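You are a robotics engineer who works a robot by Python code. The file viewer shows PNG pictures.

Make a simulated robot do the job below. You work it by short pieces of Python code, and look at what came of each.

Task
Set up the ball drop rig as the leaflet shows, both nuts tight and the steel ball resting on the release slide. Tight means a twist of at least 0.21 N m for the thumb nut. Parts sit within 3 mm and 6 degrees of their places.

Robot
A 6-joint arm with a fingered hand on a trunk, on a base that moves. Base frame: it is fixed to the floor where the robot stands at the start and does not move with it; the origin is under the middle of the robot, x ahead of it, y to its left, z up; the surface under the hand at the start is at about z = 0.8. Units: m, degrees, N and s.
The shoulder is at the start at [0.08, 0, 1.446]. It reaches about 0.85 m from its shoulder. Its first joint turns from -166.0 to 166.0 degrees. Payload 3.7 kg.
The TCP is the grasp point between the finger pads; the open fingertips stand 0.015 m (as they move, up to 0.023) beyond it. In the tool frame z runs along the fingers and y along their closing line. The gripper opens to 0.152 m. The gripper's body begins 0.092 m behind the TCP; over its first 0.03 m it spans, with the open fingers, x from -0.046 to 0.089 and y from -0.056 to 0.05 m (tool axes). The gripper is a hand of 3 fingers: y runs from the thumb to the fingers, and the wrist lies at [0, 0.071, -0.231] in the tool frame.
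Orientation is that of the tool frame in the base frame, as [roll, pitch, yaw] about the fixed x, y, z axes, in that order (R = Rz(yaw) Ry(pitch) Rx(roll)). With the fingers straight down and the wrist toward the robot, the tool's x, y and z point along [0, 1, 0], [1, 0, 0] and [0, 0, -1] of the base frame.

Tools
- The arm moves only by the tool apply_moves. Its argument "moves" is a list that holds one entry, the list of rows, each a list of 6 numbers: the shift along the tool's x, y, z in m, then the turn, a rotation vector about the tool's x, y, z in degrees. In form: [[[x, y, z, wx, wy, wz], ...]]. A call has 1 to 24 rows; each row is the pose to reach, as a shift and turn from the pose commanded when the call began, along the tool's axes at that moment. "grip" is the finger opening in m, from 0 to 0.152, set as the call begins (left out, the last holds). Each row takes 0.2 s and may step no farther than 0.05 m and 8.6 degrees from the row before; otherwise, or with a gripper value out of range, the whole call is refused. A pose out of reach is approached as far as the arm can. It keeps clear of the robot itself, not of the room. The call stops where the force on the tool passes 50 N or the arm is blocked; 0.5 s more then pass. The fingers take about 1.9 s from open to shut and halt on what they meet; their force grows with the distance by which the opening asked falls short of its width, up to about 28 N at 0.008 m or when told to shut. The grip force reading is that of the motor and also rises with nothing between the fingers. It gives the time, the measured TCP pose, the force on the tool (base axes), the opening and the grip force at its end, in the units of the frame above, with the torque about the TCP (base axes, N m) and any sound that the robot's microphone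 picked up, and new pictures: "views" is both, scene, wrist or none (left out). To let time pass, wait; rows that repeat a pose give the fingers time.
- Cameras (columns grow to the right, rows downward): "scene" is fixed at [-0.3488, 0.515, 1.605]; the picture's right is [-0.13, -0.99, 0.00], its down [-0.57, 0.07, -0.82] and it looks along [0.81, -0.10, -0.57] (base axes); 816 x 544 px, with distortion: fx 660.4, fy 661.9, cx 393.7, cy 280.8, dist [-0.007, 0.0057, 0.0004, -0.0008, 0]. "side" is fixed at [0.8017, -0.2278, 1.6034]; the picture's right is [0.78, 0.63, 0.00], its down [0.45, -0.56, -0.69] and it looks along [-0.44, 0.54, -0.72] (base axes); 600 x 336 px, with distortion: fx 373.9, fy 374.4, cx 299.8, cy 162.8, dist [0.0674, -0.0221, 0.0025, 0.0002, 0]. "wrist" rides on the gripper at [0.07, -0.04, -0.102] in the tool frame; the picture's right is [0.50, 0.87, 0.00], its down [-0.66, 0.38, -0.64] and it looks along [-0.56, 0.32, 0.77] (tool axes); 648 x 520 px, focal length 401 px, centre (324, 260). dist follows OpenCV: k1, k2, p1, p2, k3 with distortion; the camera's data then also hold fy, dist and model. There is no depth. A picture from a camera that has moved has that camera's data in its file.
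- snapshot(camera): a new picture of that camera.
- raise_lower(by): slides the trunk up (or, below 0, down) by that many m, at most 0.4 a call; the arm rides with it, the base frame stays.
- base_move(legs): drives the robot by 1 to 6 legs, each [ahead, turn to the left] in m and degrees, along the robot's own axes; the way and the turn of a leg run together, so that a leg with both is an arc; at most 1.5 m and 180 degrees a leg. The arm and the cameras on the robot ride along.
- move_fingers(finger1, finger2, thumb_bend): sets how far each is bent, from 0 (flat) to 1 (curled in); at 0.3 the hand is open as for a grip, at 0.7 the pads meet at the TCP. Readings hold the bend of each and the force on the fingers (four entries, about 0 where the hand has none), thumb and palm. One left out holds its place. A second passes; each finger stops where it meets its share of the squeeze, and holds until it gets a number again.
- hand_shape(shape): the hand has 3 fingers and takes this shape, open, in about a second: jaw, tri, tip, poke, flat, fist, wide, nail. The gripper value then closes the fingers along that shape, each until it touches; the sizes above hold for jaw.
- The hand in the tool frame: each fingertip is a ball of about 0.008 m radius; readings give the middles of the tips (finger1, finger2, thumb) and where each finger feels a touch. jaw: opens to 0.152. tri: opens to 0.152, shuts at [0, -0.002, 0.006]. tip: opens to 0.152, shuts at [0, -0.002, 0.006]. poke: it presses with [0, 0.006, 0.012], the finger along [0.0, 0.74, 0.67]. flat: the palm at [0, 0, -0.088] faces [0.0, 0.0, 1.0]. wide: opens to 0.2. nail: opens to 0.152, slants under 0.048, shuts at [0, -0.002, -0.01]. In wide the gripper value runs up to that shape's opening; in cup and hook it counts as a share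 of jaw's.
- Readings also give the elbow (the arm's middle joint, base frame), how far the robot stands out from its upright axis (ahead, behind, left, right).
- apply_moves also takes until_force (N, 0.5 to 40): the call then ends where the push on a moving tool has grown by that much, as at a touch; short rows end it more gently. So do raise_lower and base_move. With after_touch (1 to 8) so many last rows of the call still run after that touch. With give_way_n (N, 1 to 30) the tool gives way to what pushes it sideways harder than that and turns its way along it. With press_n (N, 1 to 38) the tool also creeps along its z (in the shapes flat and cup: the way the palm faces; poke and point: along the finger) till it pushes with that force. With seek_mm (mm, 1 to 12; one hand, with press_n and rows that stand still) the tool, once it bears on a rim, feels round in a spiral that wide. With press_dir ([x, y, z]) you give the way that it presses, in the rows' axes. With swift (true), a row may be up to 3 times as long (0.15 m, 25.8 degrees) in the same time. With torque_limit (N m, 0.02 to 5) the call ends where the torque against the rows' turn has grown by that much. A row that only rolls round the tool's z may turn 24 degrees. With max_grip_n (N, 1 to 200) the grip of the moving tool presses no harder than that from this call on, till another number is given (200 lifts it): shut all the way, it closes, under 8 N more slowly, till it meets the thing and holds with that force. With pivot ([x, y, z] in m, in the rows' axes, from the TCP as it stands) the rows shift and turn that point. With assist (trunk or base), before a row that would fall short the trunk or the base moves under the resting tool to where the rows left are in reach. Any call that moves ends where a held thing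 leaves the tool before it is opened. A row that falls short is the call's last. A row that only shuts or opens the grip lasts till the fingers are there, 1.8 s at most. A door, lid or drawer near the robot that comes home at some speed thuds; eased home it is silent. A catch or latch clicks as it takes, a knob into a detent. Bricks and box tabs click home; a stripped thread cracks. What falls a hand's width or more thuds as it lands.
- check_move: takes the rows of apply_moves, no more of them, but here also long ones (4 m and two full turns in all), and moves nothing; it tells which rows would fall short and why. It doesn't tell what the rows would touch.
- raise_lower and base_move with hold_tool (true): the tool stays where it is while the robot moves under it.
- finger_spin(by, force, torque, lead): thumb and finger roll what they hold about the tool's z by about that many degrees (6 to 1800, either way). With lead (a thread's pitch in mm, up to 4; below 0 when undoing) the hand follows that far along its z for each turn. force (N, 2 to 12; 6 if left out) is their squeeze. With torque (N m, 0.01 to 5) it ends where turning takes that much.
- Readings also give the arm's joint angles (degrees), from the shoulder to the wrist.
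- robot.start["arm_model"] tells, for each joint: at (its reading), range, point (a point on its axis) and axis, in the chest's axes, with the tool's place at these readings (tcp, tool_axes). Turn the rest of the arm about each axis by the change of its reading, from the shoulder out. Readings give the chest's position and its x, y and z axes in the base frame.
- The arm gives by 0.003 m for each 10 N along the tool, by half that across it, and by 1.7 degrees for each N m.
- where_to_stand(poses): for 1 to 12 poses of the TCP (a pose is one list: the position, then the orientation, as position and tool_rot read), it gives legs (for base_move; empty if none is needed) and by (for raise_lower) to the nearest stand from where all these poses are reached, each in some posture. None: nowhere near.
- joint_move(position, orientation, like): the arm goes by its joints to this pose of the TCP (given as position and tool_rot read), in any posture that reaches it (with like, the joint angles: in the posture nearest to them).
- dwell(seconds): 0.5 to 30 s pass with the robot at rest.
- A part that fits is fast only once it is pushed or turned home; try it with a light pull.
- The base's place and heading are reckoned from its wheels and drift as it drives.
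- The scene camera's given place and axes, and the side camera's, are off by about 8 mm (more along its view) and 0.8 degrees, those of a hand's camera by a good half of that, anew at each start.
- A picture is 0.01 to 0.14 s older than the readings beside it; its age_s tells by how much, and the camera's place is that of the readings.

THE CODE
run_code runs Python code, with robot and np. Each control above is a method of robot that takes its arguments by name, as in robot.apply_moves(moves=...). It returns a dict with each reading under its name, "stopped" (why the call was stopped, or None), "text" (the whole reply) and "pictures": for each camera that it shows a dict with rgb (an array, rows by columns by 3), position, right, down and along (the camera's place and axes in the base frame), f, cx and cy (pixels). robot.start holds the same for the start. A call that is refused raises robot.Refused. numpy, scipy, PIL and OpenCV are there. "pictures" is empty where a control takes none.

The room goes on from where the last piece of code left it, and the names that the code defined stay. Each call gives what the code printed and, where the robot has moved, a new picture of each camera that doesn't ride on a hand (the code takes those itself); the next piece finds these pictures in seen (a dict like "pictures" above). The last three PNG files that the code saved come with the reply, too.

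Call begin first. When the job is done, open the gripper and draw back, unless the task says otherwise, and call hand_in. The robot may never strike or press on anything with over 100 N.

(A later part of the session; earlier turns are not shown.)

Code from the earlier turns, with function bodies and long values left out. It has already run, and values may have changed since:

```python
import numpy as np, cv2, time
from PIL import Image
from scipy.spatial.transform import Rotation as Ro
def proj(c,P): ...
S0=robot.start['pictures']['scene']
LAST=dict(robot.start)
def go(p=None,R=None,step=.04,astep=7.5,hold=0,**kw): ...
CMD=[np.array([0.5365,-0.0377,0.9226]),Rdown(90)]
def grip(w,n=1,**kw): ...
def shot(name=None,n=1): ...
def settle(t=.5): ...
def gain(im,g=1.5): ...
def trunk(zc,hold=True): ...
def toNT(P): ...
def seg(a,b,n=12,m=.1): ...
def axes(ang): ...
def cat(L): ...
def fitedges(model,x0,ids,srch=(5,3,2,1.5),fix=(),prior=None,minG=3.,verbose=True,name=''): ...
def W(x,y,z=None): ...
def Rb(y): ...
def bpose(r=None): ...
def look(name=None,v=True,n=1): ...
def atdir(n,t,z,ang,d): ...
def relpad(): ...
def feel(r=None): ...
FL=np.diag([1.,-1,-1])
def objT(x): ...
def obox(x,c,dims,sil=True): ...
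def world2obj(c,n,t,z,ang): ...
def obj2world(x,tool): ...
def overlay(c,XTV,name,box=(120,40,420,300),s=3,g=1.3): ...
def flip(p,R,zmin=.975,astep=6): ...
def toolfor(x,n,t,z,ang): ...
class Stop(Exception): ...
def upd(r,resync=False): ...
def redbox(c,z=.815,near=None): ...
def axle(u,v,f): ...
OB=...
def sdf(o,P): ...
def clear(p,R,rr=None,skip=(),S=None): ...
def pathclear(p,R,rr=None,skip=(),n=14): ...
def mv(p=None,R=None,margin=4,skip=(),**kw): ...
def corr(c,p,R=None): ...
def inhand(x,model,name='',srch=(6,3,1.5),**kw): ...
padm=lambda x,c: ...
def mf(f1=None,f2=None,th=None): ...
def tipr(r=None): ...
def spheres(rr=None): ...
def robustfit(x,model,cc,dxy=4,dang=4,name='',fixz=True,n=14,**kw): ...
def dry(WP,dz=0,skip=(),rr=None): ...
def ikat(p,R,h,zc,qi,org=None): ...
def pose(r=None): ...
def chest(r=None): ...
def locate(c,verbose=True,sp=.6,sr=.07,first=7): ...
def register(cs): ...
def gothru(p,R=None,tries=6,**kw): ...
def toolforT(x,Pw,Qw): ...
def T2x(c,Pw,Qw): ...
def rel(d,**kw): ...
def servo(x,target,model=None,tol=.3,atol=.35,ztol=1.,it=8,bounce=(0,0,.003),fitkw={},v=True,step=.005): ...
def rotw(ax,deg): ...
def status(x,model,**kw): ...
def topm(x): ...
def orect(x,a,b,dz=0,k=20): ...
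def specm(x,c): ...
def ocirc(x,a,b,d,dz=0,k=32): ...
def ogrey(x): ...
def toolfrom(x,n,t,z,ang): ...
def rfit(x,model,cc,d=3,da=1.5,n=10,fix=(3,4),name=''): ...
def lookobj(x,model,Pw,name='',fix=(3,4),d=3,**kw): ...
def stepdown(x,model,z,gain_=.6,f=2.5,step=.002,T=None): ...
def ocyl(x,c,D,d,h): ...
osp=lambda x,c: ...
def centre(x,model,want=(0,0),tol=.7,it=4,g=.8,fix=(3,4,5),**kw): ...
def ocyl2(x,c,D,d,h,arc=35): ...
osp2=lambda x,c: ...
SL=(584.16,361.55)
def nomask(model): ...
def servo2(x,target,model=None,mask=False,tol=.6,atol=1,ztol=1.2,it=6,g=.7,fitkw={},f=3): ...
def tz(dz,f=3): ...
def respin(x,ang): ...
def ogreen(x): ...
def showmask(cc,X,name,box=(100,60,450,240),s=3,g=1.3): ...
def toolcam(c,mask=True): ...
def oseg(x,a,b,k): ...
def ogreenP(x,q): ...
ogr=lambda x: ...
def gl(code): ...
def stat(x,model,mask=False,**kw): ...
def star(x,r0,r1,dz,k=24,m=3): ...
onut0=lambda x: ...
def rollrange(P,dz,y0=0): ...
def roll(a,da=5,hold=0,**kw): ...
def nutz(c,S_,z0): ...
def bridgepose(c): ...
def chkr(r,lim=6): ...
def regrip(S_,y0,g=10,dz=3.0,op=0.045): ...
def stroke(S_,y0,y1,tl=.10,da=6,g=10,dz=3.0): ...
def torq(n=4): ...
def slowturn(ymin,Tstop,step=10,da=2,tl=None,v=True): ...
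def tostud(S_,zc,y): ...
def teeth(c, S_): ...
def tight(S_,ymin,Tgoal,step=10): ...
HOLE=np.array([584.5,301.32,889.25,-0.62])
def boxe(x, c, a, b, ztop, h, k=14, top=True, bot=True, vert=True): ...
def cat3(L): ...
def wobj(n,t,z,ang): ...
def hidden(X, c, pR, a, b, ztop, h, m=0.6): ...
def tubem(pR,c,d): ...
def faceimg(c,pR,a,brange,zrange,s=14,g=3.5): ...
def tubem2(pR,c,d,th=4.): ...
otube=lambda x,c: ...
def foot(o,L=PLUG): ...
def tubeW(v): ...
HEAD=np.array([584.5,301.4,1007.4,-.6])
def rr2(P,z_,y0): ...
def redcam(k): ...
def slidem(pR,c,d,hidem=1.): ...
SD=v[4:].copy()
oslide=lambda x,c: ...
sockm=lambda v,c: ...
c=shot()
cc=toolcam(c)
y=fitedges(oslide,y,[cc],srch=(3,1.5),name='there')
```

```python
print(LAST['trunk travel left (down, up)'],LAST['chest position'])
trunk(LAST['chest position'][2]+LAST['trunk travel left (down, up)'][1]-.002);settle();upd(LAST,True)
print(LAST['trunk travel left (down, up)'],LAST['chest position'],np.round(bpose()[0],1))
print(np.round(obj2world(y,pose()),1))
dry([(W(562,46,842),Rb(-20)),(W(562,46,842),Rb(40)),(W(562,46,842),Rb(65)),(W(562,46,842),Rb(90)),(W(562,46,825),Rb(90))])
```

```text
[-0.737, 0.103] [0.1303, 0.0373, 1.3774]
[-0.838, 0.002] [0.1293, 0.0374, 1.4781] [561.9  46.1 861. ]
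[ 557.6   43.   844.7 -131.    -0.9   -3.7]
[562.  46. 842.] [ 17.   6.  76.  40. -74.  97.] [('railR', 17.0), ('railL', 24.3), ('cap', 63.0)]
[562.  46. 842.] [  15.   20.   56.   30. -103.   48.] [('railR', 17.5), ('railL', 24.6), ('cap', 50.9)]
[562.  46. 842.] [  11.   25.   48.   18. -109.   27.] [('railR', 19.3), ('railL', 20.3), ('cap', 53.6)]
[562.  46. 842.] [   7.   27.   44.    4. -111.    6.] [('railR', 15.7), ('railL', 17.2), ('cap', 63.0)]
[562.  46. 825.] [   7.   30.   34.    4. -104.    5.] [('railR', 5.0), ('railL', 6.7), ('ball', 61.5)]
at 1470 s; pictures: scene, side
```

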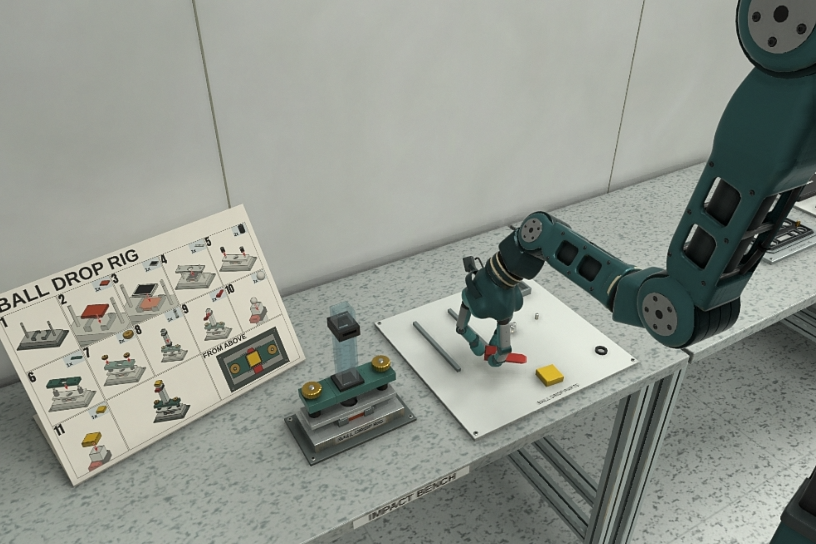

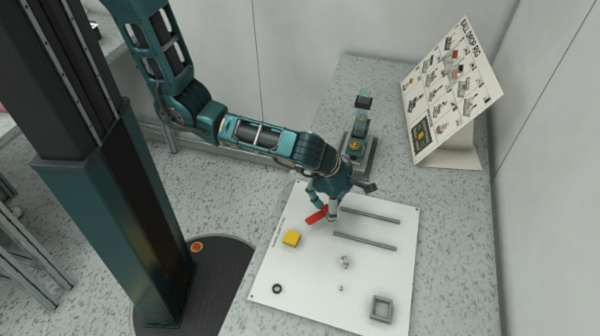

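```python
mv(W(562,46,843.5),Rb(-20),step=.01)
mv(W(562,46,843.5),Rb(40),astep=5)
mv(W(562,46,843.5),Rb(89),astep=5)
settle();c=shot();cc=toolcam(c);y=fitedges(oslide,y,[cc],srch=(3,1.5),name='turned');o=obj2world(y,pose());print(np.round(o,2));feel()
showmask(cc,oslide(y,cc),'b.png',box=(200,120,350,250),g=1.3)
pt,Rt=toolfor(y,566,46,812,0);print(toNT(pt)*1000,clear(pt-[0,0,.003],Rt))
dry([(pt,Rt)])
```

```text
turned [-0.99  5.36 15.48  2.76  0.34 90.25] n [69] med px 0.07
[566.85  45.64 826.32  -1.03   2.86  -0.18]
t 1476.9 bp [561.5  46.8 841.8] 89.2 F [0.07, 0.43, -0.35] T [0.0, 0.02, 0.0] open 0.0199 gf 8.2 ff [8.8, 8.7, 1.8, 0.0] 
   tips [[18.0, 10.2, 5.9], [-19.4, 10.3, 6.1], [0.0, -11.1, 4.5]] touch [[0.0111, 0.0101, 0.0063], [-0.0138, 0.0106, 0.0061], [-0.0001, -0.0056, 0.005]]  
[559.9006  47.0525 827.1954] [('railR', 6.7), ('railL', 6.9), ('ball', 64.5), ('cap', 67.1)]
[560.  47. 827.] [   7.   25.   45.    4. -107.    6.] [('railR', 8.3), ('railL', 8.6), ('ball', 65.8)]
at 1477 s; pictures: scene, side, b.png
```

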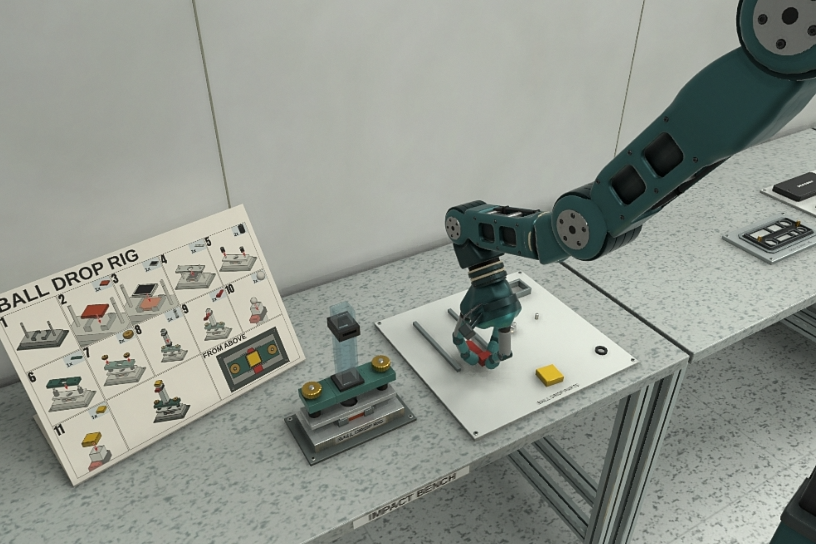

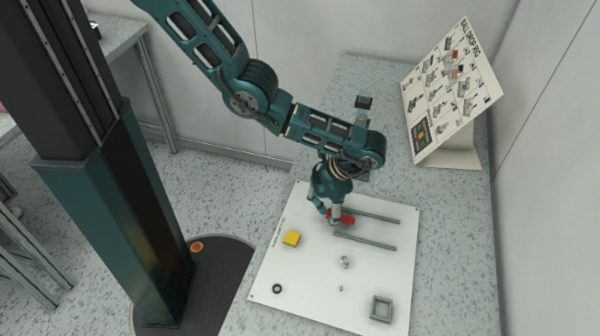

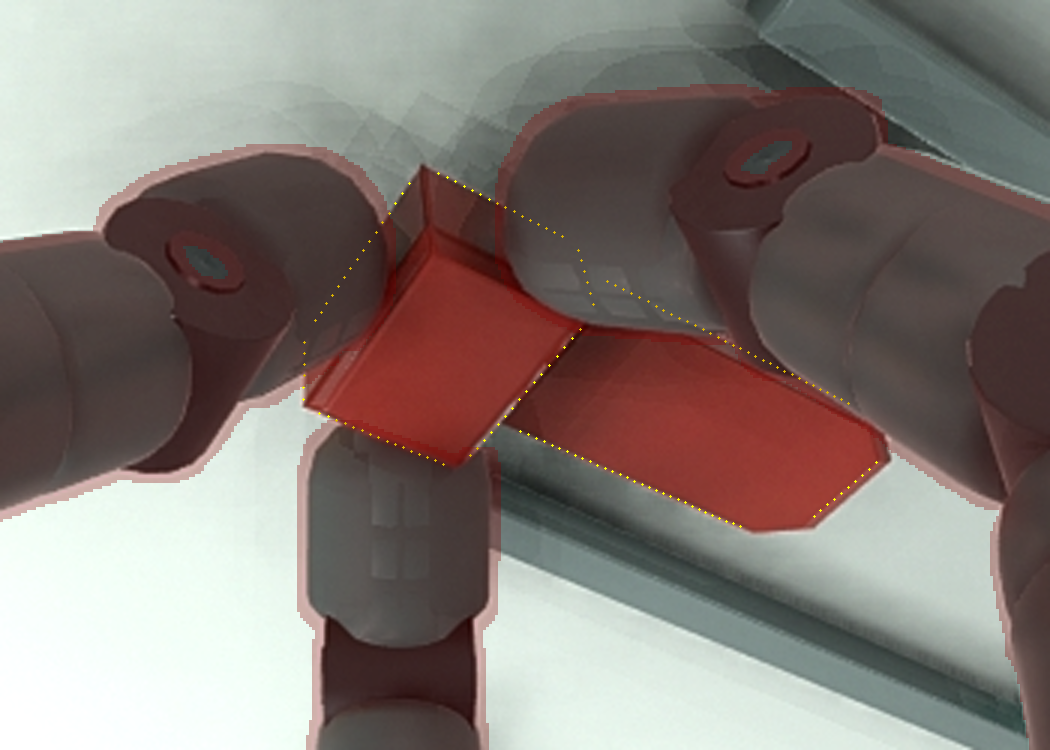

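```python
pt,Rt=toolfor(y,566,46,816,0);mv(pt,Rt,until_force=2,step=.005);settle();o=obj2world(y,pose());print(np.round(o,2))
r=tz(809.0-o[2],2);settle();feel();o=obj2world(y,pose());print(np.round(o,2))
assert o[2]<810.6
grip(0.04);feel()
tz(14,4)
mv(W(560,46,843),Rb(89));mv(W(560,46,843),Rb(40),astep=6);mv(W(560,46,850),Rb(-30),astep=6)
trunk(1.38);settle();upd(LAST,True)
c=look('a.png')
if c['nm']<12: c['tool']=c['meas']
cc=toolcam(c);x=rfit(world2obj(c,o[0],o[1],809.04,o[3]),oslide,cc,fix=(3,4),d=3,da=3,name='free');print(np.round(obj2world(x,c['tool']),2))
showmask(cc,oslide(x,cc),'b.png',box=(200,0,300,260),g=1.3)
```

```text
[563.36  46.03 814.51   0.18  -0.04   0.26]
tz -5.514022139479039 [559.1  47.2 825.8] [559.9  47.1 825.7] [0.0, -0.2, -0.5]
t 1480.1 bp [558.9  47.2 825.7] 90.4 F [0.38, -0.24, -0.25] T [0.0, 0.02, -0.02] open 0.0199 gf 8.1 ff [8.8, 8.8, 1.7, 0.0] 
   tips [[18.0, 10.2, 5.9], [-19.4, 10.3, 6.1], [0.0, -11.1, 4.5]] touch [[0.0122, 0.0092, 0.0057], [-0.0136, 0.0102, 0.0057], [0.0005, -0.0051, 0.005]]  
[565.02  46.13 810.51   0.18  -0.04   0.16]
t 1481.5 bp [559.   47.2 826. ] 90.4 F [0.2, -0.31, 0.01] T [0.02, 0.01, -0.04] open 0.0407 gf 0.0 ff [0.1, 0.1, 0.2, 0.0] 
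   tips [[25.6, 14.6, 6.2], [-25.5, 15.4, 6.4], [-0.4, -27.6, 5.8]] touch None  
tz 14 [558.5  46.6 831.8] [559.9  47.1 839.7] [0.5, -0.3, 0.6]
id 423 few matches 0
free [  5.75  -3.18  32.11   0.1    0.   -30.41] inl 120
[566.23  46.07 809.38   0.53   0.     0.  ]
at 1491 s; pictures: scene, side, a.png, b.png
```

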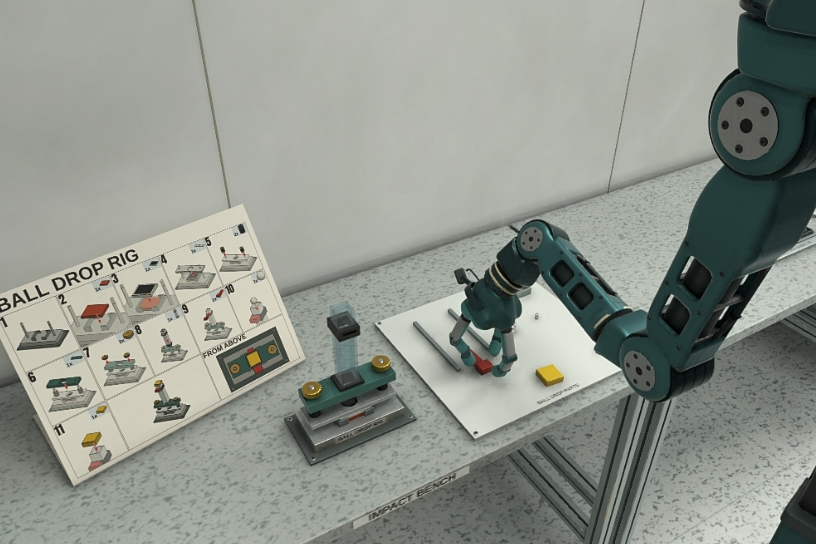

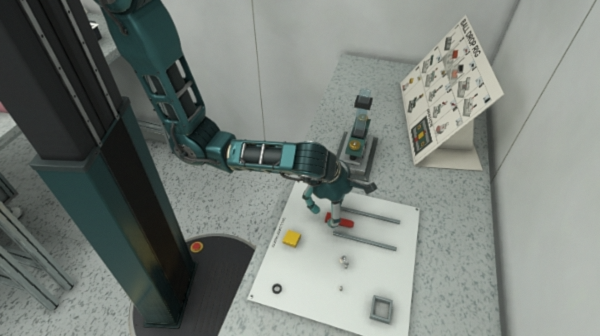

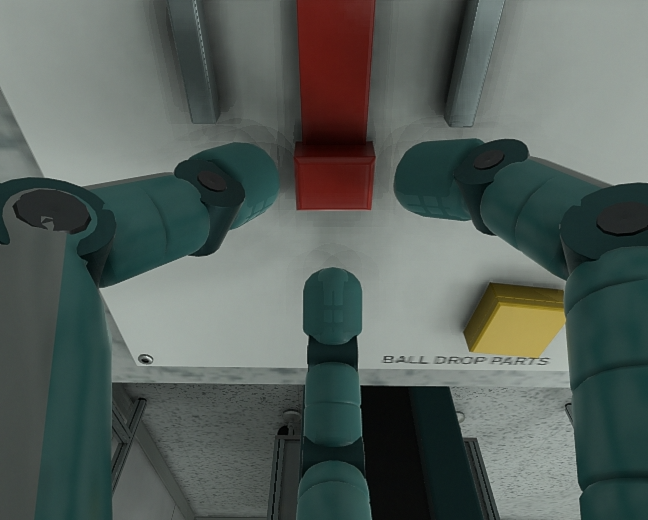

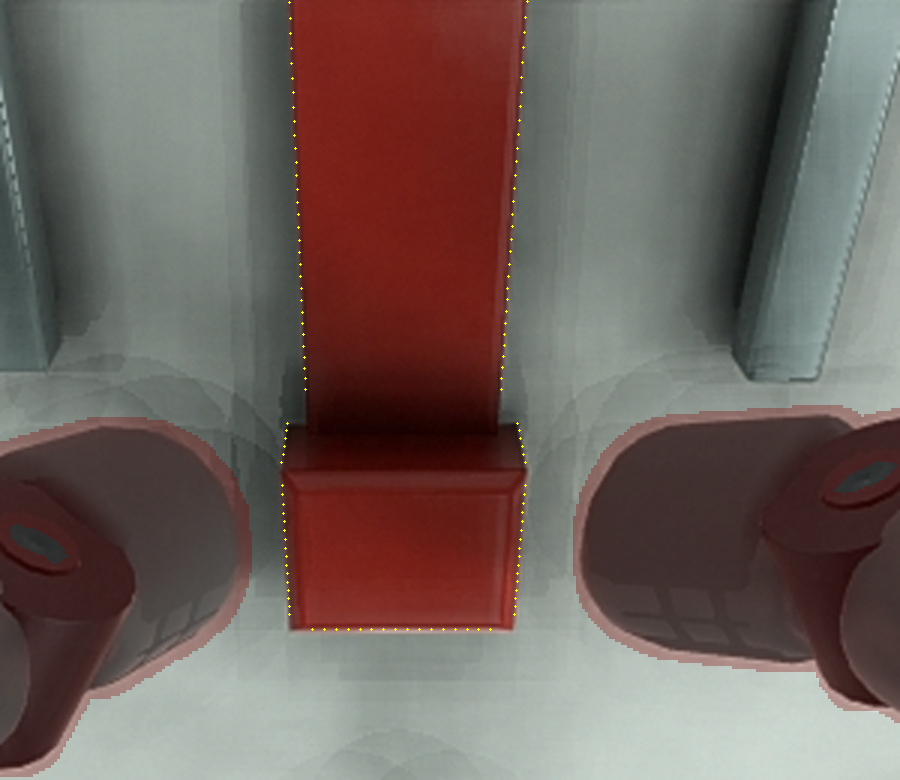

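```python
grip(0.0375)
mf(None,0.655,None)
want=np.array([4.76,-2.75])
r=go(CMD[0]+CMD[1]@np.r_[x[:2]-want,x[2]-18]/1000,Rb(-29.5),until_force=2,step=.005);feel()
settle();c=shot();cc=toolcam(c);x=rfit(np.r_[want,18,0,0,-30],oslide,cc,fix=(3,4),d=2,da=1,n=6,name='pre')
x=centre(x,oslide,want=want,fix=(3,4),tol=.8)
r=tz(15.3-x[2],2);settle();feel()
c=shot();cc=toolcam(c);x=rfit(np.r_[x[:2],15.3,x[3:]],oslide,cc,fix=(3,4),d=1,da=.5,n=4,name='pre')
y=fitedges(oslide,x,[cc],srch=(2,1.5),name='6dof')
showmask(cc,oslide(x,cc),'b.png',box=(200,0,300,290),g=1.5)
```

```text
t 1493.7 bp [560.4  46.  827.2] -29.4 F [0.8, 0.1, -0.5] T [-0.03, 0.02, -0.03] open 0.0316 gf 0.0 ff [0.0, 0.0, 0.0, 0.0] 
   tips [[23.4, 12.4, 5.9], [-15.0, 8.7, 6.4], [-0.2, -26.6, 5.6]] touch None  
pre [  4.59  -3.07  18.37   0.     0.   -29.93] inl 118
tz -3.0714682526413277 [560.   46.8 825.6] [560.7  46.1 824.4] [-0.1, -0.2, -0.1]
t 1495.5 bp [560.1  46.8 825.4] -29.4 F [-0.27, 0.24, -0.41] T [0.02, 0.03, -0.04] open 0.0316 gf 0.0 ff [0.1, 0.1, 0.0, 0.0] 
   tips [[23.4, 12.4, 5.9], [-15.0, 8.7, 6.4], [-0.2, -26.6, 5.6]] touch None  
pre [  4.57  -3.1   15.66   0.     0.   -29.95] inl 117
6dof [  4.57  -3.18  15.55   0.16  -0.62 -29.86] n [121] med px 0.19
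at 1496 s; pictures: scene, side, b.png
```

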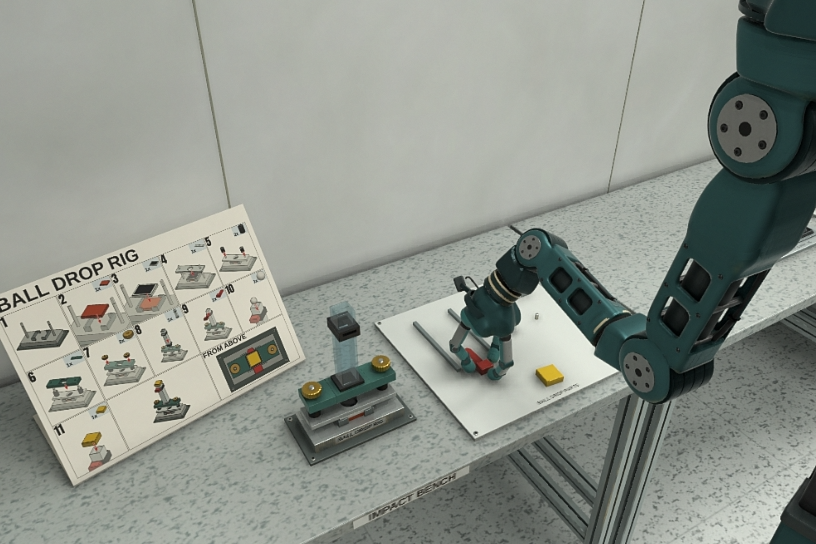

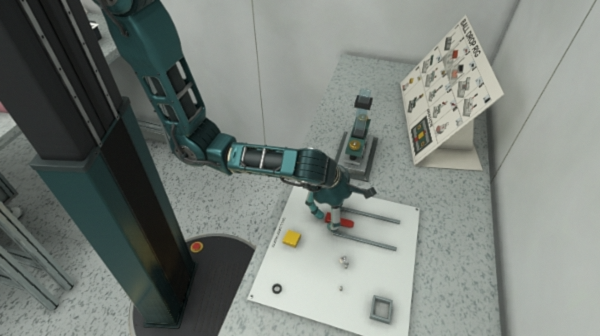

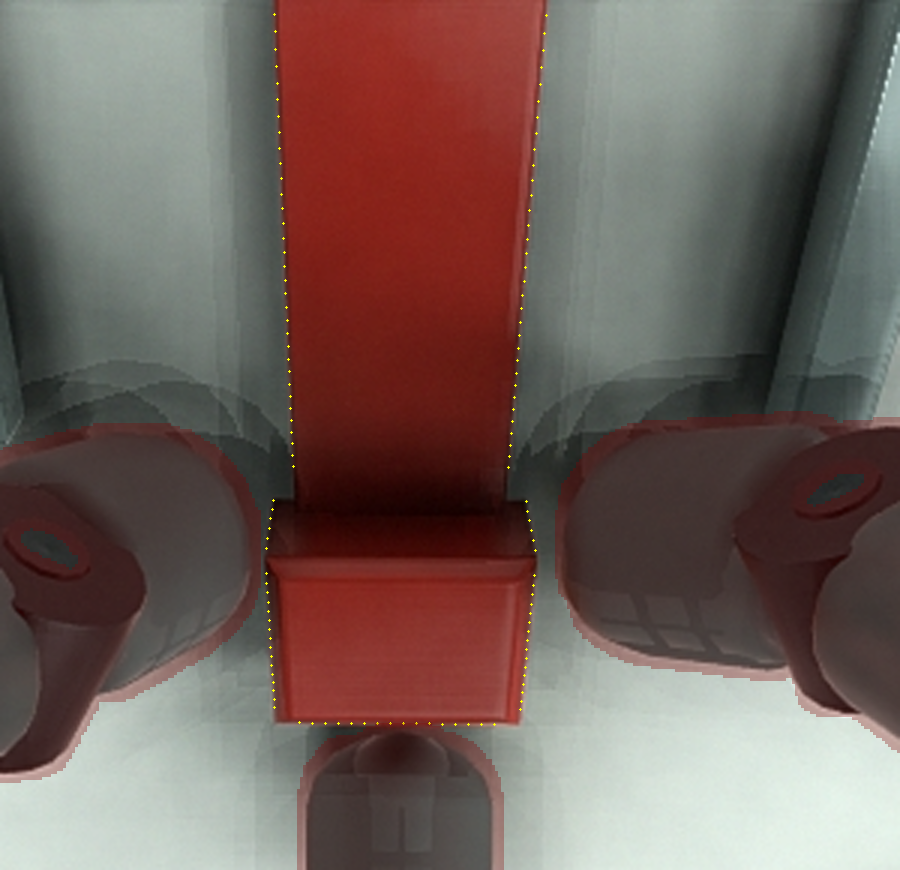

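```python
REF=cc;XREF=x.copy()
grip(0,max_grip_n=8);settle();feel()
c=shot();cg=toolcam(c);xg=rfit(x,oslide,cg,fix=(3,4),d=1.5,da=1,n=5,name='grip');y=fitedges(oslide,xg,[cg],srch=(2,1.5),name='6dof')
r=tz(10,None);settle(1);feel()
c=shot();cl=toolcam(c);xl=rfit(xg,oslide,cl,fix=(),d=1,da=1,n=5,name='lift')
Image.fromarray(np.hstack([overlay(cg,oslide(xg,cg),None,box=(240,0,190,290),s=3,g=1.5),overlay(cl,oslide(xl,cl),None,box=(240,0,190,290),s=3,g=1.5)])).save('b.png')
```

```text
t 1496.9 bp [560.1  46.8 825.6] -29.4 F [-0.05, 0.09, 0.01] T [-0.03, 0.0, 0.02] open 0.0221 gf 8.4 ff [7.7, 4.9, 7.9, 0.0] 
   tips [[19.5, 11.6, 6.3], [-9.4, 4.6, 4.9], [-0.4, -21.9, 6.4]] touch [[0.016, 0.0062, 0.0058], [-0.0037, 0.0014, 0.0052], [0.003, -0.0163, 0.0061]]  
grip [  5.42  -3.17  15.62   0.     0.   -31.47] inl 75
6dof [  5.49  -3.36  15.18   0.57  -1.12 -31.35] n [76] med px 0.19
tz 10 [559.4  46.2 834.3] [560.7  46.1 834.4] [-0.2, -0.4, -0.3]
t 1498.8 bp [559.6  46.2 834.5] -29.4 F [0.23, 0.14, -0.43] T [-0.01, 0.02, -0.01] open 0.0229 gf 8.1 ff [8.2, 4.7, 8.1, 0.1] 
   tips [[18.3, 11.3, 5.9], [-9.4, 4.6, 4.9], [-0.4, -21.9, 6.4]] touch [[0.0153, 0.0058, 0.0055], [-0.0037, 0.0019, 0.0053], [0.0037, -0.017, 0.0058]]  
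lift [  5.25  -3.41  14.93  -0.33  -3.23 -31.1 ] inl 77
at 1499 s; pictures: scene, side, b.png
```

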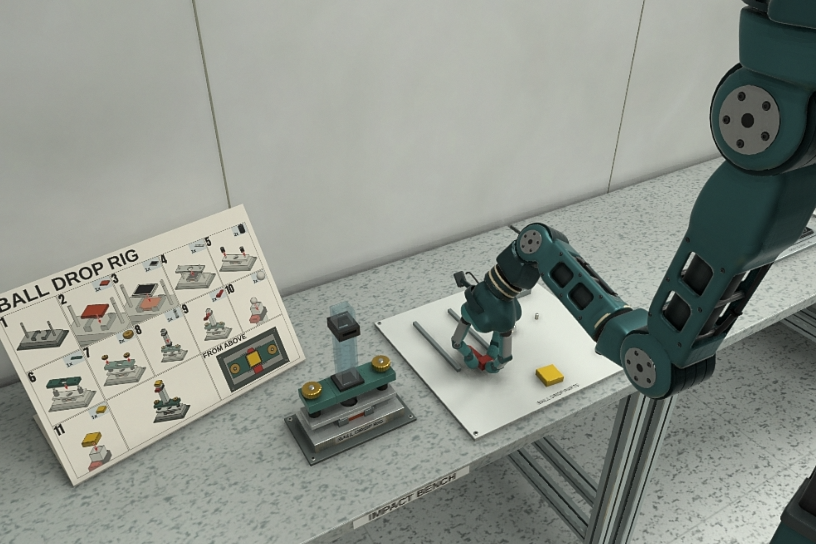

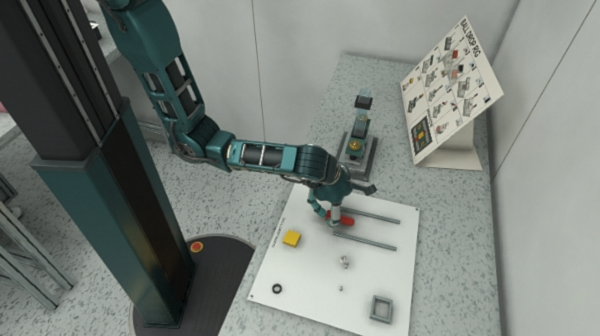

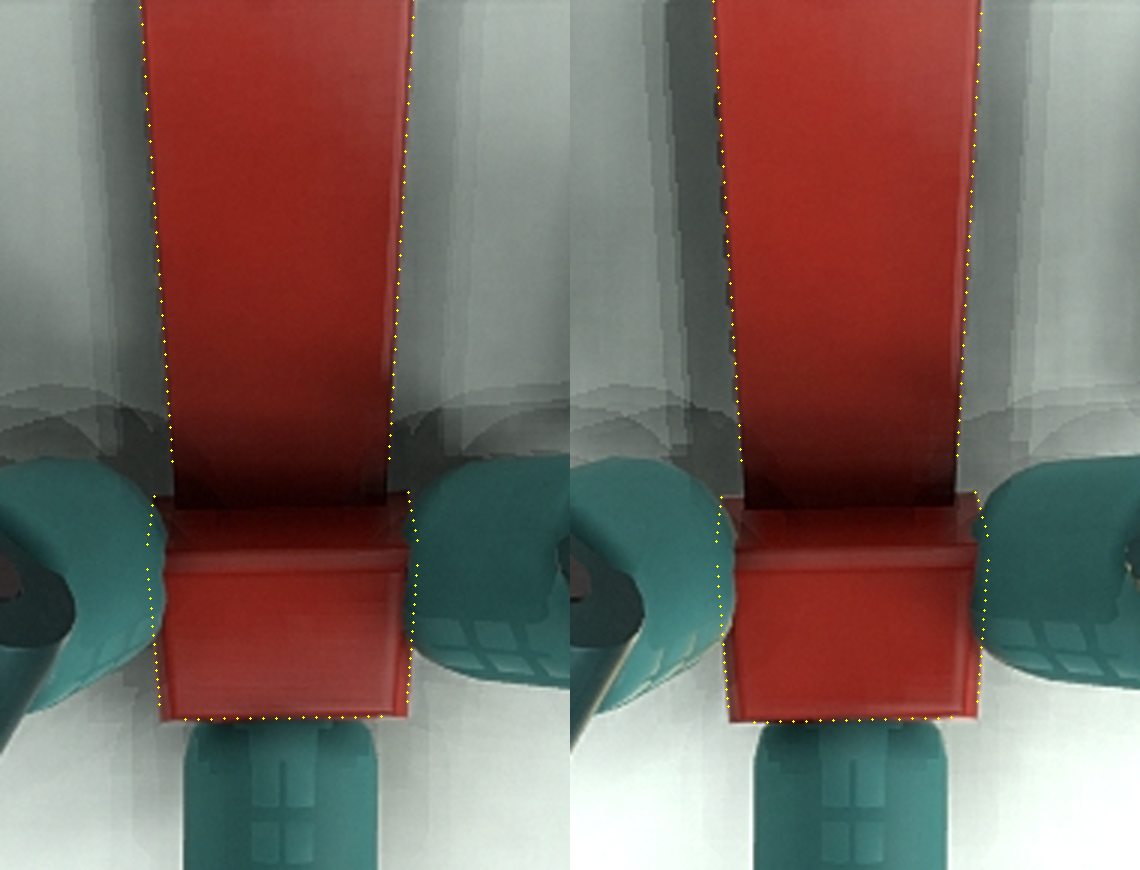

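```python
def bladeedges(c,y0=3,y1=140):
    im=c['rgb'].astype(float);lin=(im/255)**2.2;Rr=lin[...,0]-.5*(lin[...,1]+lin[...,2]);G=lin[...,1];out=[]
    for yy in range(y0,y1,4):
        r_=Rr[yy:yy+4,260:410].mean(0);g_=G[yy:yy+4,260:410].mean(0);m=r_>.4*np.median(r_[55:95]);i=np.where(m)[0]
        if len(i)<50: continue
        e=[]
        for j,sg in ((i[0],-1),(i[-1],1)):
            ins=g_[j-sg*4];ou=g_[j+sg*4];ri=r_[j-sg*4];ro=r_[j+sg*4];ks=j+sg*np.arange(-3,4)
            e+=[260+j+sg*(-3.5+np.clip((r_[ks]-ro)/(ri-ro),-.2,1.3).sum()),260+j+sg*(-3.5+np.clip((g_[ks]-ou)/(ins-ou+1e-9),-.3,1.3).sum())]
        out.append([yy+1.5]+e)
    return np.array(out)
def widths(c,**kw):
    E=bladeedges(c,**kw);o=[]
    for a,b in ((1,3),(2,4)):
        w=E[:,b]-E[:,a];ok=np.ones(len(w),bool)
        for _ in range(3): p_=np.polyfit(E[ok,0],w[ok],1);d=w-np.polyval(p_,E[:,0]);ok=abs(d)<max(2.5*np.median(abs(d)),.08)
        o.append((np.round(np.polyval(p_,[0,140]),2).tolist(),round(float(np.median(abs(d))),2)))
    return o
print('ref',widths(REF));print('grip',widths(cg));print('lift',widths(cl))
def modelw(x):
    p,R=objT(x);o=[]
    for s_ in (1,-1):
        u=proj(cg,p+np.c_[np.linspace(12,62,50),np.full(50,s_*10.5),np.full(50,3.3)]@R.T/1000);k=np.argsort(u[:,1]);o.append(np.polyval(np.polyfit(u[:,1],u[:,0],2),[0,140]))
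    return np.round(abs(o[0]-o[1]),2)
print(modelw(XREF),modelw(xg),modelw(xl))
```

```text
ref [([90.44, 73.53], 0.12), ([91.67, 73.76], 0.35)]
grip [([90.6, 73.66], 0.14), ([91.62, 73.96], 0.24)]
lift [([89.17, 73.34], 0.12), ([90.26, 73.86], 0.4)]
[90.91 73.55] [90.95 73.6 ] [89.27 73.38]
at 1499 s; pictures: none, as the robot has not moved
```

```python
def pitchx(x,deg,piv=(4.,0,9.5)):
    p,R=objT(x);pv=p+R@np.array(piv)/1000;Q=rotw(R[:,1],deg);p2=pv+Q@(p-pv);R2=Q@R
    e=Ro.from_matrix(R2@FL).as_euler('zxy',degrees=True);return np.r_[p2*1000,e[1],e[2],e[0]]
xsl=pitchx(np.r_[xg[:5],-31.3],1.9);print(np.round(xsl,2),modelw(xsl),np.round(obj2world(xsl,pose()),2))
def slidetarget(gap,dz=0,dt=0):
    u,v_=axes(HEAD[3]);P=W(*HEAD[:3])-u*(21+gap+SD[6])/1000+v_*dt/1000;q=toNT(P)*1000;return q[0],q[1],HEAD[2]-6.25-1.5+dz,HEAD[3]
pt,Rt=toolfor(xsl,*slidetarget(8));p2,_=toolfor(xsl,*slidetarget(-44));print(toNT(pt)*1000,toNT(p2)*1000)
OB['spL']=('c',*SL,20,849,874)
dry([(W(540,60,900),Rb(-30)),(W(500,150,1016),Rb(-30)),(pt-W(6,0,0),Rt),(pt,Rt),(p2,Rt)],dz=1.475-LAST['chest position'][2])
```

```text
[  5.15  -3.01  15.48  -0.99  -1.62 -31.29] [89.64 73.27] [565.51  46.24 819.01   1.92   1.95   0.15]
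[ 486.2002  302.5376 1014.9246] [ 538.1973  301.993  1014.9246]
[540.  60. 900.] [ 14.  -1.  98.  35. -78. 117.] [('railL', 14.7), ('railR', 15.6), ('ball', 70.4)]
[ 500.  150. 1016.] [ -5.  -1. 124.  25. -91. 146.] [('railL', 80.1), ('railR', 86.1), ('tube', 93.9)]
[ 480.  303. 1015.] [-34.   8. 112.   6. -80. 169.] [('tube', 49.9), ('head', 52.6), ('nutR', 110.9)]
[ 486.  303. 1015.] [-33.   9. 111.   7. -80. 169.] [('head', 53.2), ('tube', 56.1), ('nutL', 118.2)]
[ 538.  302. 1015.] [-27.  15. 103.  11. -78. 163.] [('head', 2.8), ('tube', 9.2), ('nutL', 97.9)]
at 1499 s; pictures: none, as the robot has not moved
```

```python
mv(W(540,60,900),Rb(-30),step=.02)
trunk(1.474,hold=False) if False else tz(1474-LAST['chest position'][2]*1000,None)
mv(W(500,150,1016),Rb(-30),step=.02)
mv(W(475,250,1016),Rb(-29),step=.02)
pt,Rt=toolfor(xsl,*slidetarget(11))
mv(pt,Rt,step=.01);feel();print(LAST['joint angles'])
c=look('a.png');print(np.round(obj2world(xsl,c['tool']),2),np.round(slidetarget(11),2));print(widths(c))
sc=robot.snapshot(camera='scene')['pictures']['scene'];sd=robot.snapshot(camera='side')['pictures']['side']
Image.fromarray(np.hstack([cv2.resize(gain(sc['rgb'][285:385,310:430],1.2),None,fx=7,fy=7,interpolation=cv2.INTER_CUBIC),cv2.resize(gain(sd['rgb'][70:140,300:385],1.2),None,fx=10,fy=10,interpolation=cv2.INTER_CUBIC)])).save('b.png')
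```

```text
tz 86.5 [539.1  58.1 984.5] [540.   60.  986.5] [0.0, 0.1, -0.6]
t 1506.9 bp [ 481.4  304.6 1012.4] -32.0 F [0.5, 0.3, -0.2] T [0.02, -0.01, 0.01] open 0.0223 gf 8.2 ff [8.3, 2.6, 8.2, 0.0] 
   tips [[18.3, 11.3, 5.9], [-8.7, 3.8, 4.7], [-0.4, -21.9, 6.4]] touch [[0.0151, 0.0062, 0.0057], [-0.0029, 0.0017, 0.0058], [0.003, -0.0171, 0.0061]]  
[-33.8, 8.1, 0.0, 111.5, 6.1, -79.0, 169.2]
id 428 n 177 px 0.035 true-meas [ 0.7   0.52 -0.13  0.02 -0.08 -0.02] true-cmd [-1.9 -1.4 -2.1]
[487.45 301.82 997.62  -0.69  -0.21  -0.04] [489.67 302.39 999.65  -0.6 ]
[([89.28, 73.32], 0.08), ([89.85, 72.52], 0.26)]
at 1507 s; pictures: scene, side, a.png, b.png
```

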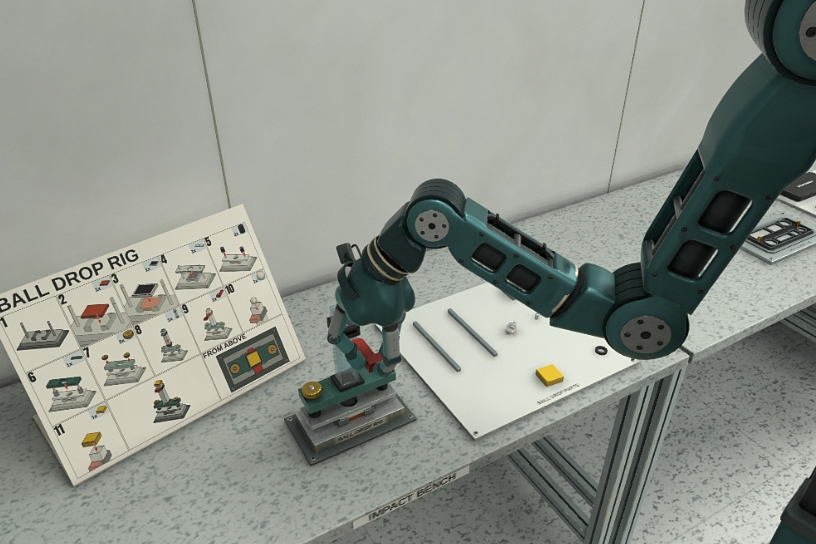

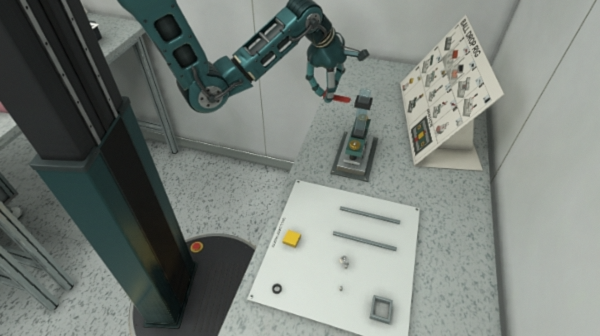

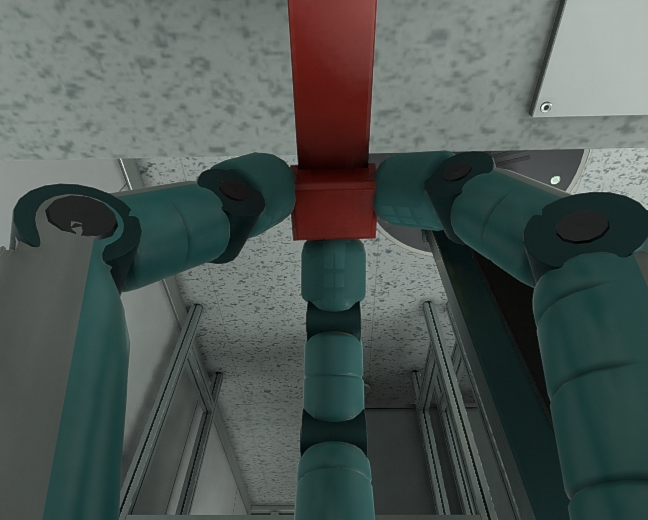

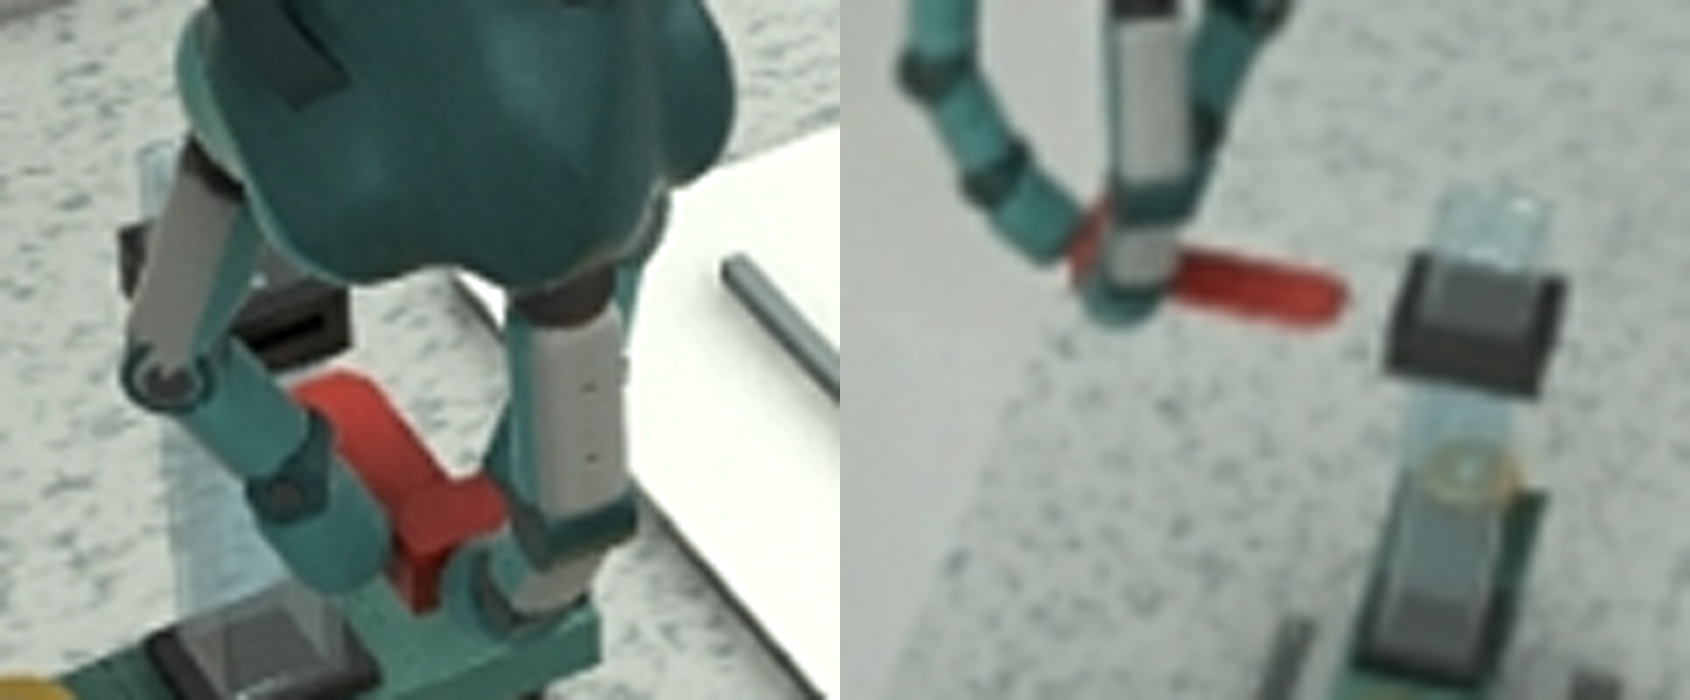

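```python
print({k:v for k,v in sc.items() if k!='rgb'}); print({k:v for k,v in S0.items() if k!='rgb'})
def adjcam(k,v):
    k=dict(k);Q=Ro.from_rotvec(np.radians(v[0]*np.array(k['right'])+v[1]*np.array(k['down'])+v[2]*np.array(k['along']))).as_matrix()
    for a in ('right','down','along'): k[a]=Q@np.array(k[a])
    k['position']=np.array(k['position'])+k['along']*v[3]/1000+k['right']*v[4]/1000+k['down']*v[5]/1000;return k
def rigm(k):
    return cat3([boxe(wobj(*HEAD),k,42,34,0,16.5),boxe(wobj(*HOLE),k,43.8,150,0,16,k=30),boxe(wobj(584.3,301.8,826,-.3),k,80,160,0,20,k=30,bot=False,vert=False)])
for nm_,k in (('sc',sc),('sd',sd)):
    for a in ('position','right','down','along'): k[a]=np.array(k[a],float)
Image.fromarray(np.hstack([overlay(sc,rigm(sc),None,box=(280,290,140,175),s=4),overlay(sd,rigm(sd),None,box=(315,85,80,100),s=7)])).save('b.png')
```

```text
{'position': array([-0.3488,  0.515 ,  1.605 ]), 'right': array([-0.126, -0.992,  0.   ]), 'down': array([-0.5691,  0.0723, -0.8191]), 'along': array([ 0.8126, -0.1032, -0.5736]), 'f': 660.4, 'cx': 393.7, 'cy': 280.8, 'fy': 661.9, 'dist': array([-0.007 ,  0.0057,  0.0004, -0.0008,  0.    ]), 'model': 'radial', 'age_s': 0.103}
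{'position': array([-0.3488,  0.515 ,  1.605 ]), 'right': array([-0.126, -0.992,  0.   ]), 'down': array([-0.5691,  0.0723, -0.8191]), 'along': array([ 0.8126, -0.1032, -0.5736]), 'f': 660.4, 'cx': 393.7, 'cy': 280.8, 'fy': 661.9, 'dist': array([-0.007 ,  0.0057,  0.0004, -0.0008,  0.    ]), 'model': 'radial', 'age_s': 0.102}
at 1507 s; pictures: b.png
```

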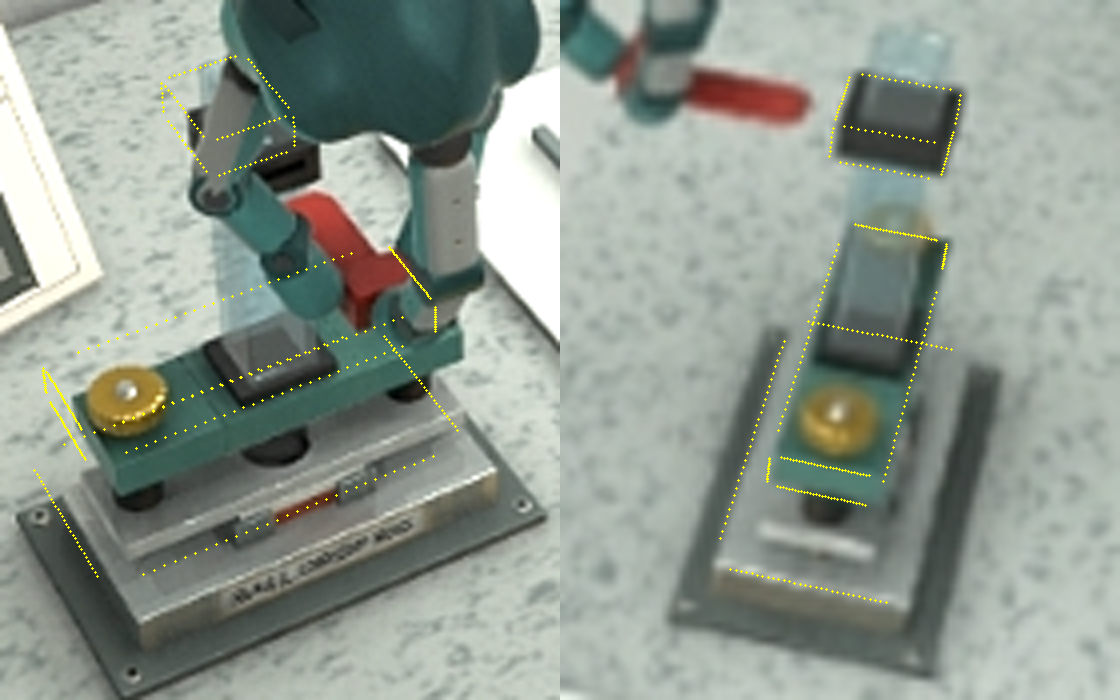

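```python
xsl,e=servo2(xsl,slidetarget(2.5),None,tol=.6,atol=.5,ztol=.4,it=8,g=.6,f=2)
c=servo2.c;o=obj2world(xsl,c['tool'])
def shiftcam(k,du,dv): k=dict(k);k['cx']=k['cx']+du;k['cy']=k['cy']+dv;return k
def fixed():
    o_=[robot.snapshot(camera=n_)['pictures'][n_] for n_ in ('scene','side')]
    for k in o_:
        for a in ('position','right','down','along'): k[a]=np.array(k[a],float)
    return o_
sc,sd=fixed()
def slotm(pR):
    p,R=pR;q=[p+R@np.array([-21,b,z])/1000 for b,z in ((11,-3.8),(-11,-3.8),(-11,-8.7),(11,-8.7),(11,-3.8))]
    return cat([seg(q[i],q[i+1],10 if i%2==0 else 3) for i in range(4)])
def slideW(x,c): p,R=objT(x);return c['tool'][0]+c['tool'][1]@p,c['tool'][1]@R
k=shiftcam(sc,6.6,9.0)
Image.fromarray(np.hstack([overlay(k,[boxe(wobj(*HEAD),k,42,34,0,16.5),slotm(wobj(*HEAD)),slidem(slideW(xsl,c),k,SD)],None,box=(322,310,64,60),s=12,g=1.6),
  cv2.resize(gain(c['rgb'][:180,240:430],1.3),None,fx=4,fy=4)])).save('b.png')
```

```text
0 err [-10.76  -0.54  -2.05  -0.08] tilt [-0.2  -0.02] nm 174 x [  5.2  -3.   15.5  -1.   -1.6 -31.3] F [-0.02, -0.07, -0.13]
1 err [ 0.24  0.28  1.2  -0.08] tilt [-0.2  -0.01] nm 172 x [  5.2  -3.   15.5  -1.   -1.6 -31.3] F [-0.18, 0.12, -0.83]
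2 err [-0.16 -0.44  0.18 -0.08] tilt [-0.18 -0.01] nm 173 x [  5.2  -3.   15.5  -1.   -1.6 -31.3] F [0.04, 0.25, 0.17]
at 1511 s; pictures: scene, side, b.png
```

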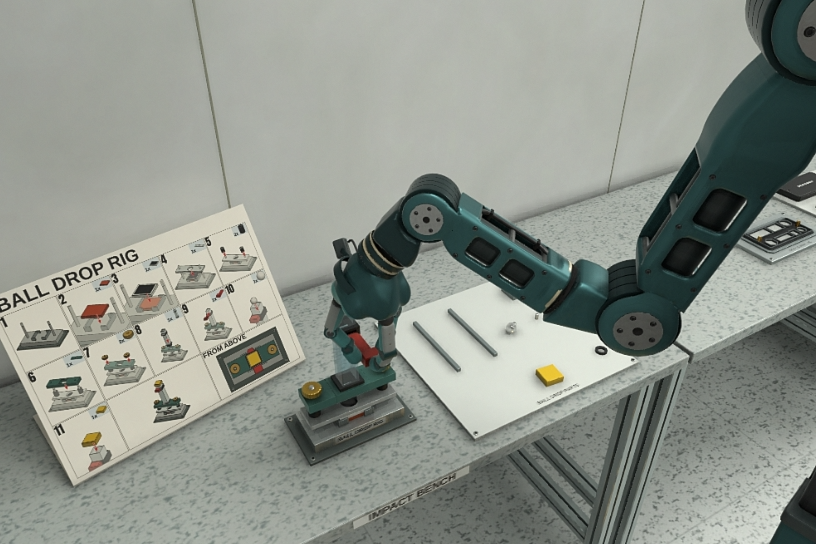

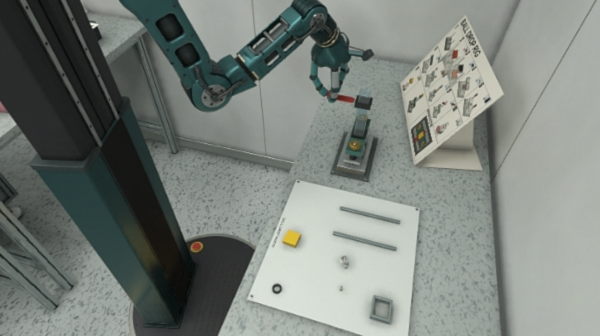

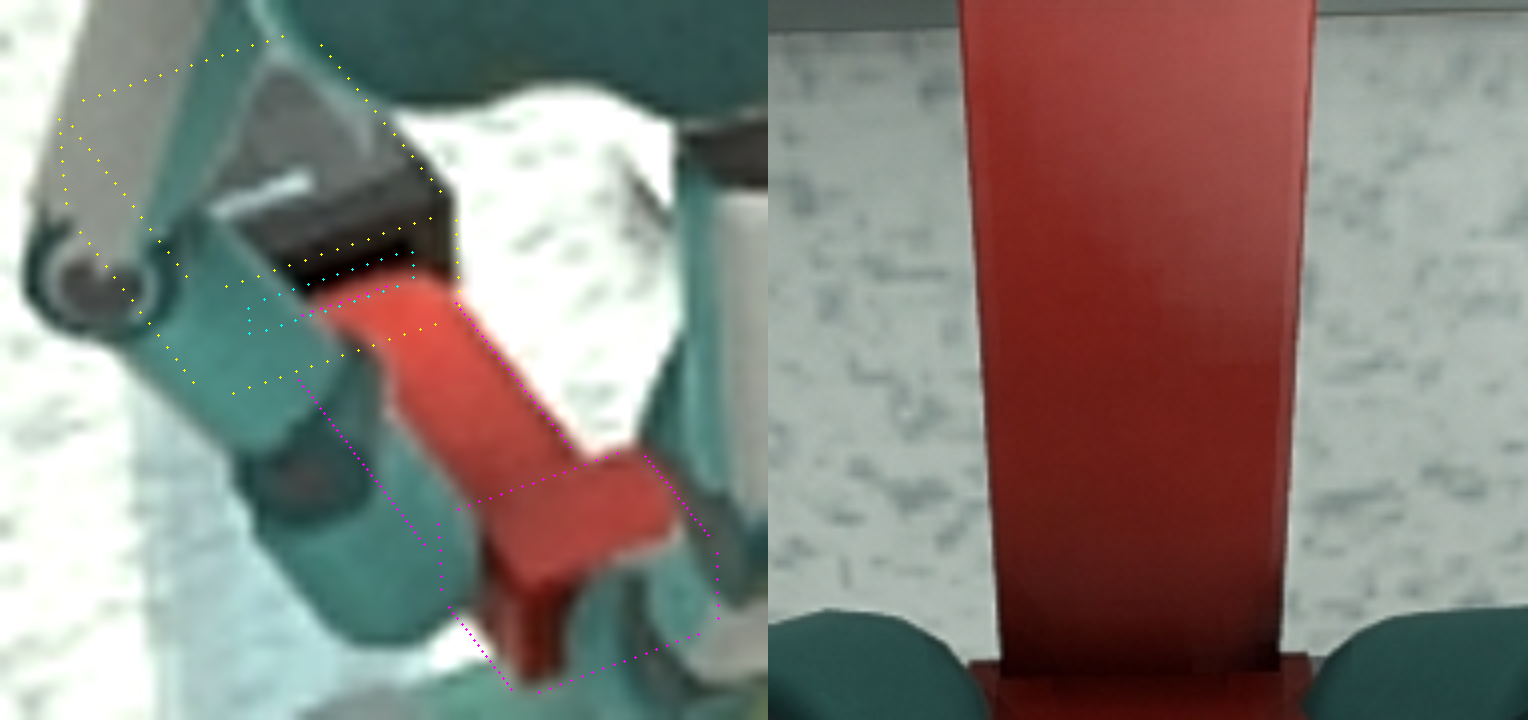

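```python
def headfront(c):
    # position of the head's front top edge and its sides, as seen from above
    m_=lambda v: cat([seg(*[wobj(v[0],v[1],HEAD[2]-.3,HEAD[3])[0]+wobj(0,0,0,HEAD[3])[1]@np.array(q)/1000 for q in pr],k_) for pr,k_ in ((((-21,-17,0),(-21,17,0)),30),(((-21,17,0),(21,17,0)),40),(((-21,-17,0),(21,-17,0)),40))])
    try: return np.round(fitedges(m_,HEAD[:2],[c],srch=(6,3,1.5),verbose=False,prior=[3,3])-HEAD[:2],2),int(fitedges.D[0][0].sum())
    except Exception as e_: return str(e_)
def adv(gap,f=1.5,g=.6):
    o=stat.o;T_=np.array(slidetarget(gap));e=o[:3]-T_[:3]
    r=go(CMD[0]-W(e[0],e[1]*g,e[2]*g),step=.002,until_force=f)
    if r['stopped']: print('STOP');feel()
    stat(xsl,None);T_=np.array(slidetarget(gap));print('   err',np.round(stat.o[:4]-T_,2),'head',headfront(stat.c),r.get('sound',''))
    return r
stat(xsl,None)
adv(-4.5)
sc,sd=fixed()
Image.fromarray(np.hstack([cv2.resize(gain(sc['rgb'][310:370,322:386],1.6),None,fx=12,fy=12,interpolation=cv2.INTER_CUBIC),cv2.resize(gain(stat.c['rgb'][:180,240:430],1.3),None,fx=4,fy=4)])).save('b.png')
```

```text
at [498.03 301.88 999.84  -0.68  -0.18  -0.01] nm 174 F [0.13, 0.07, -0.24] [8.6, 2.7, 8.5] x [  5.2  -3.   15.5  -1.   -1.6 -31.3]
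at [505.   301.36 998.75  -0.68  -0.25  -0.02] nm 166 F [0.44, 0.19, -0.1] [8.8, 2.6, 8.7] x [  5.2  -3.   15.5  -1.   -1.6 -31.3]
   err [-0.17 -0.87 -0.9  -0.08] head (array([0., 0.]), 0)
at 1514 s; pictures: scene, side, b.png
```

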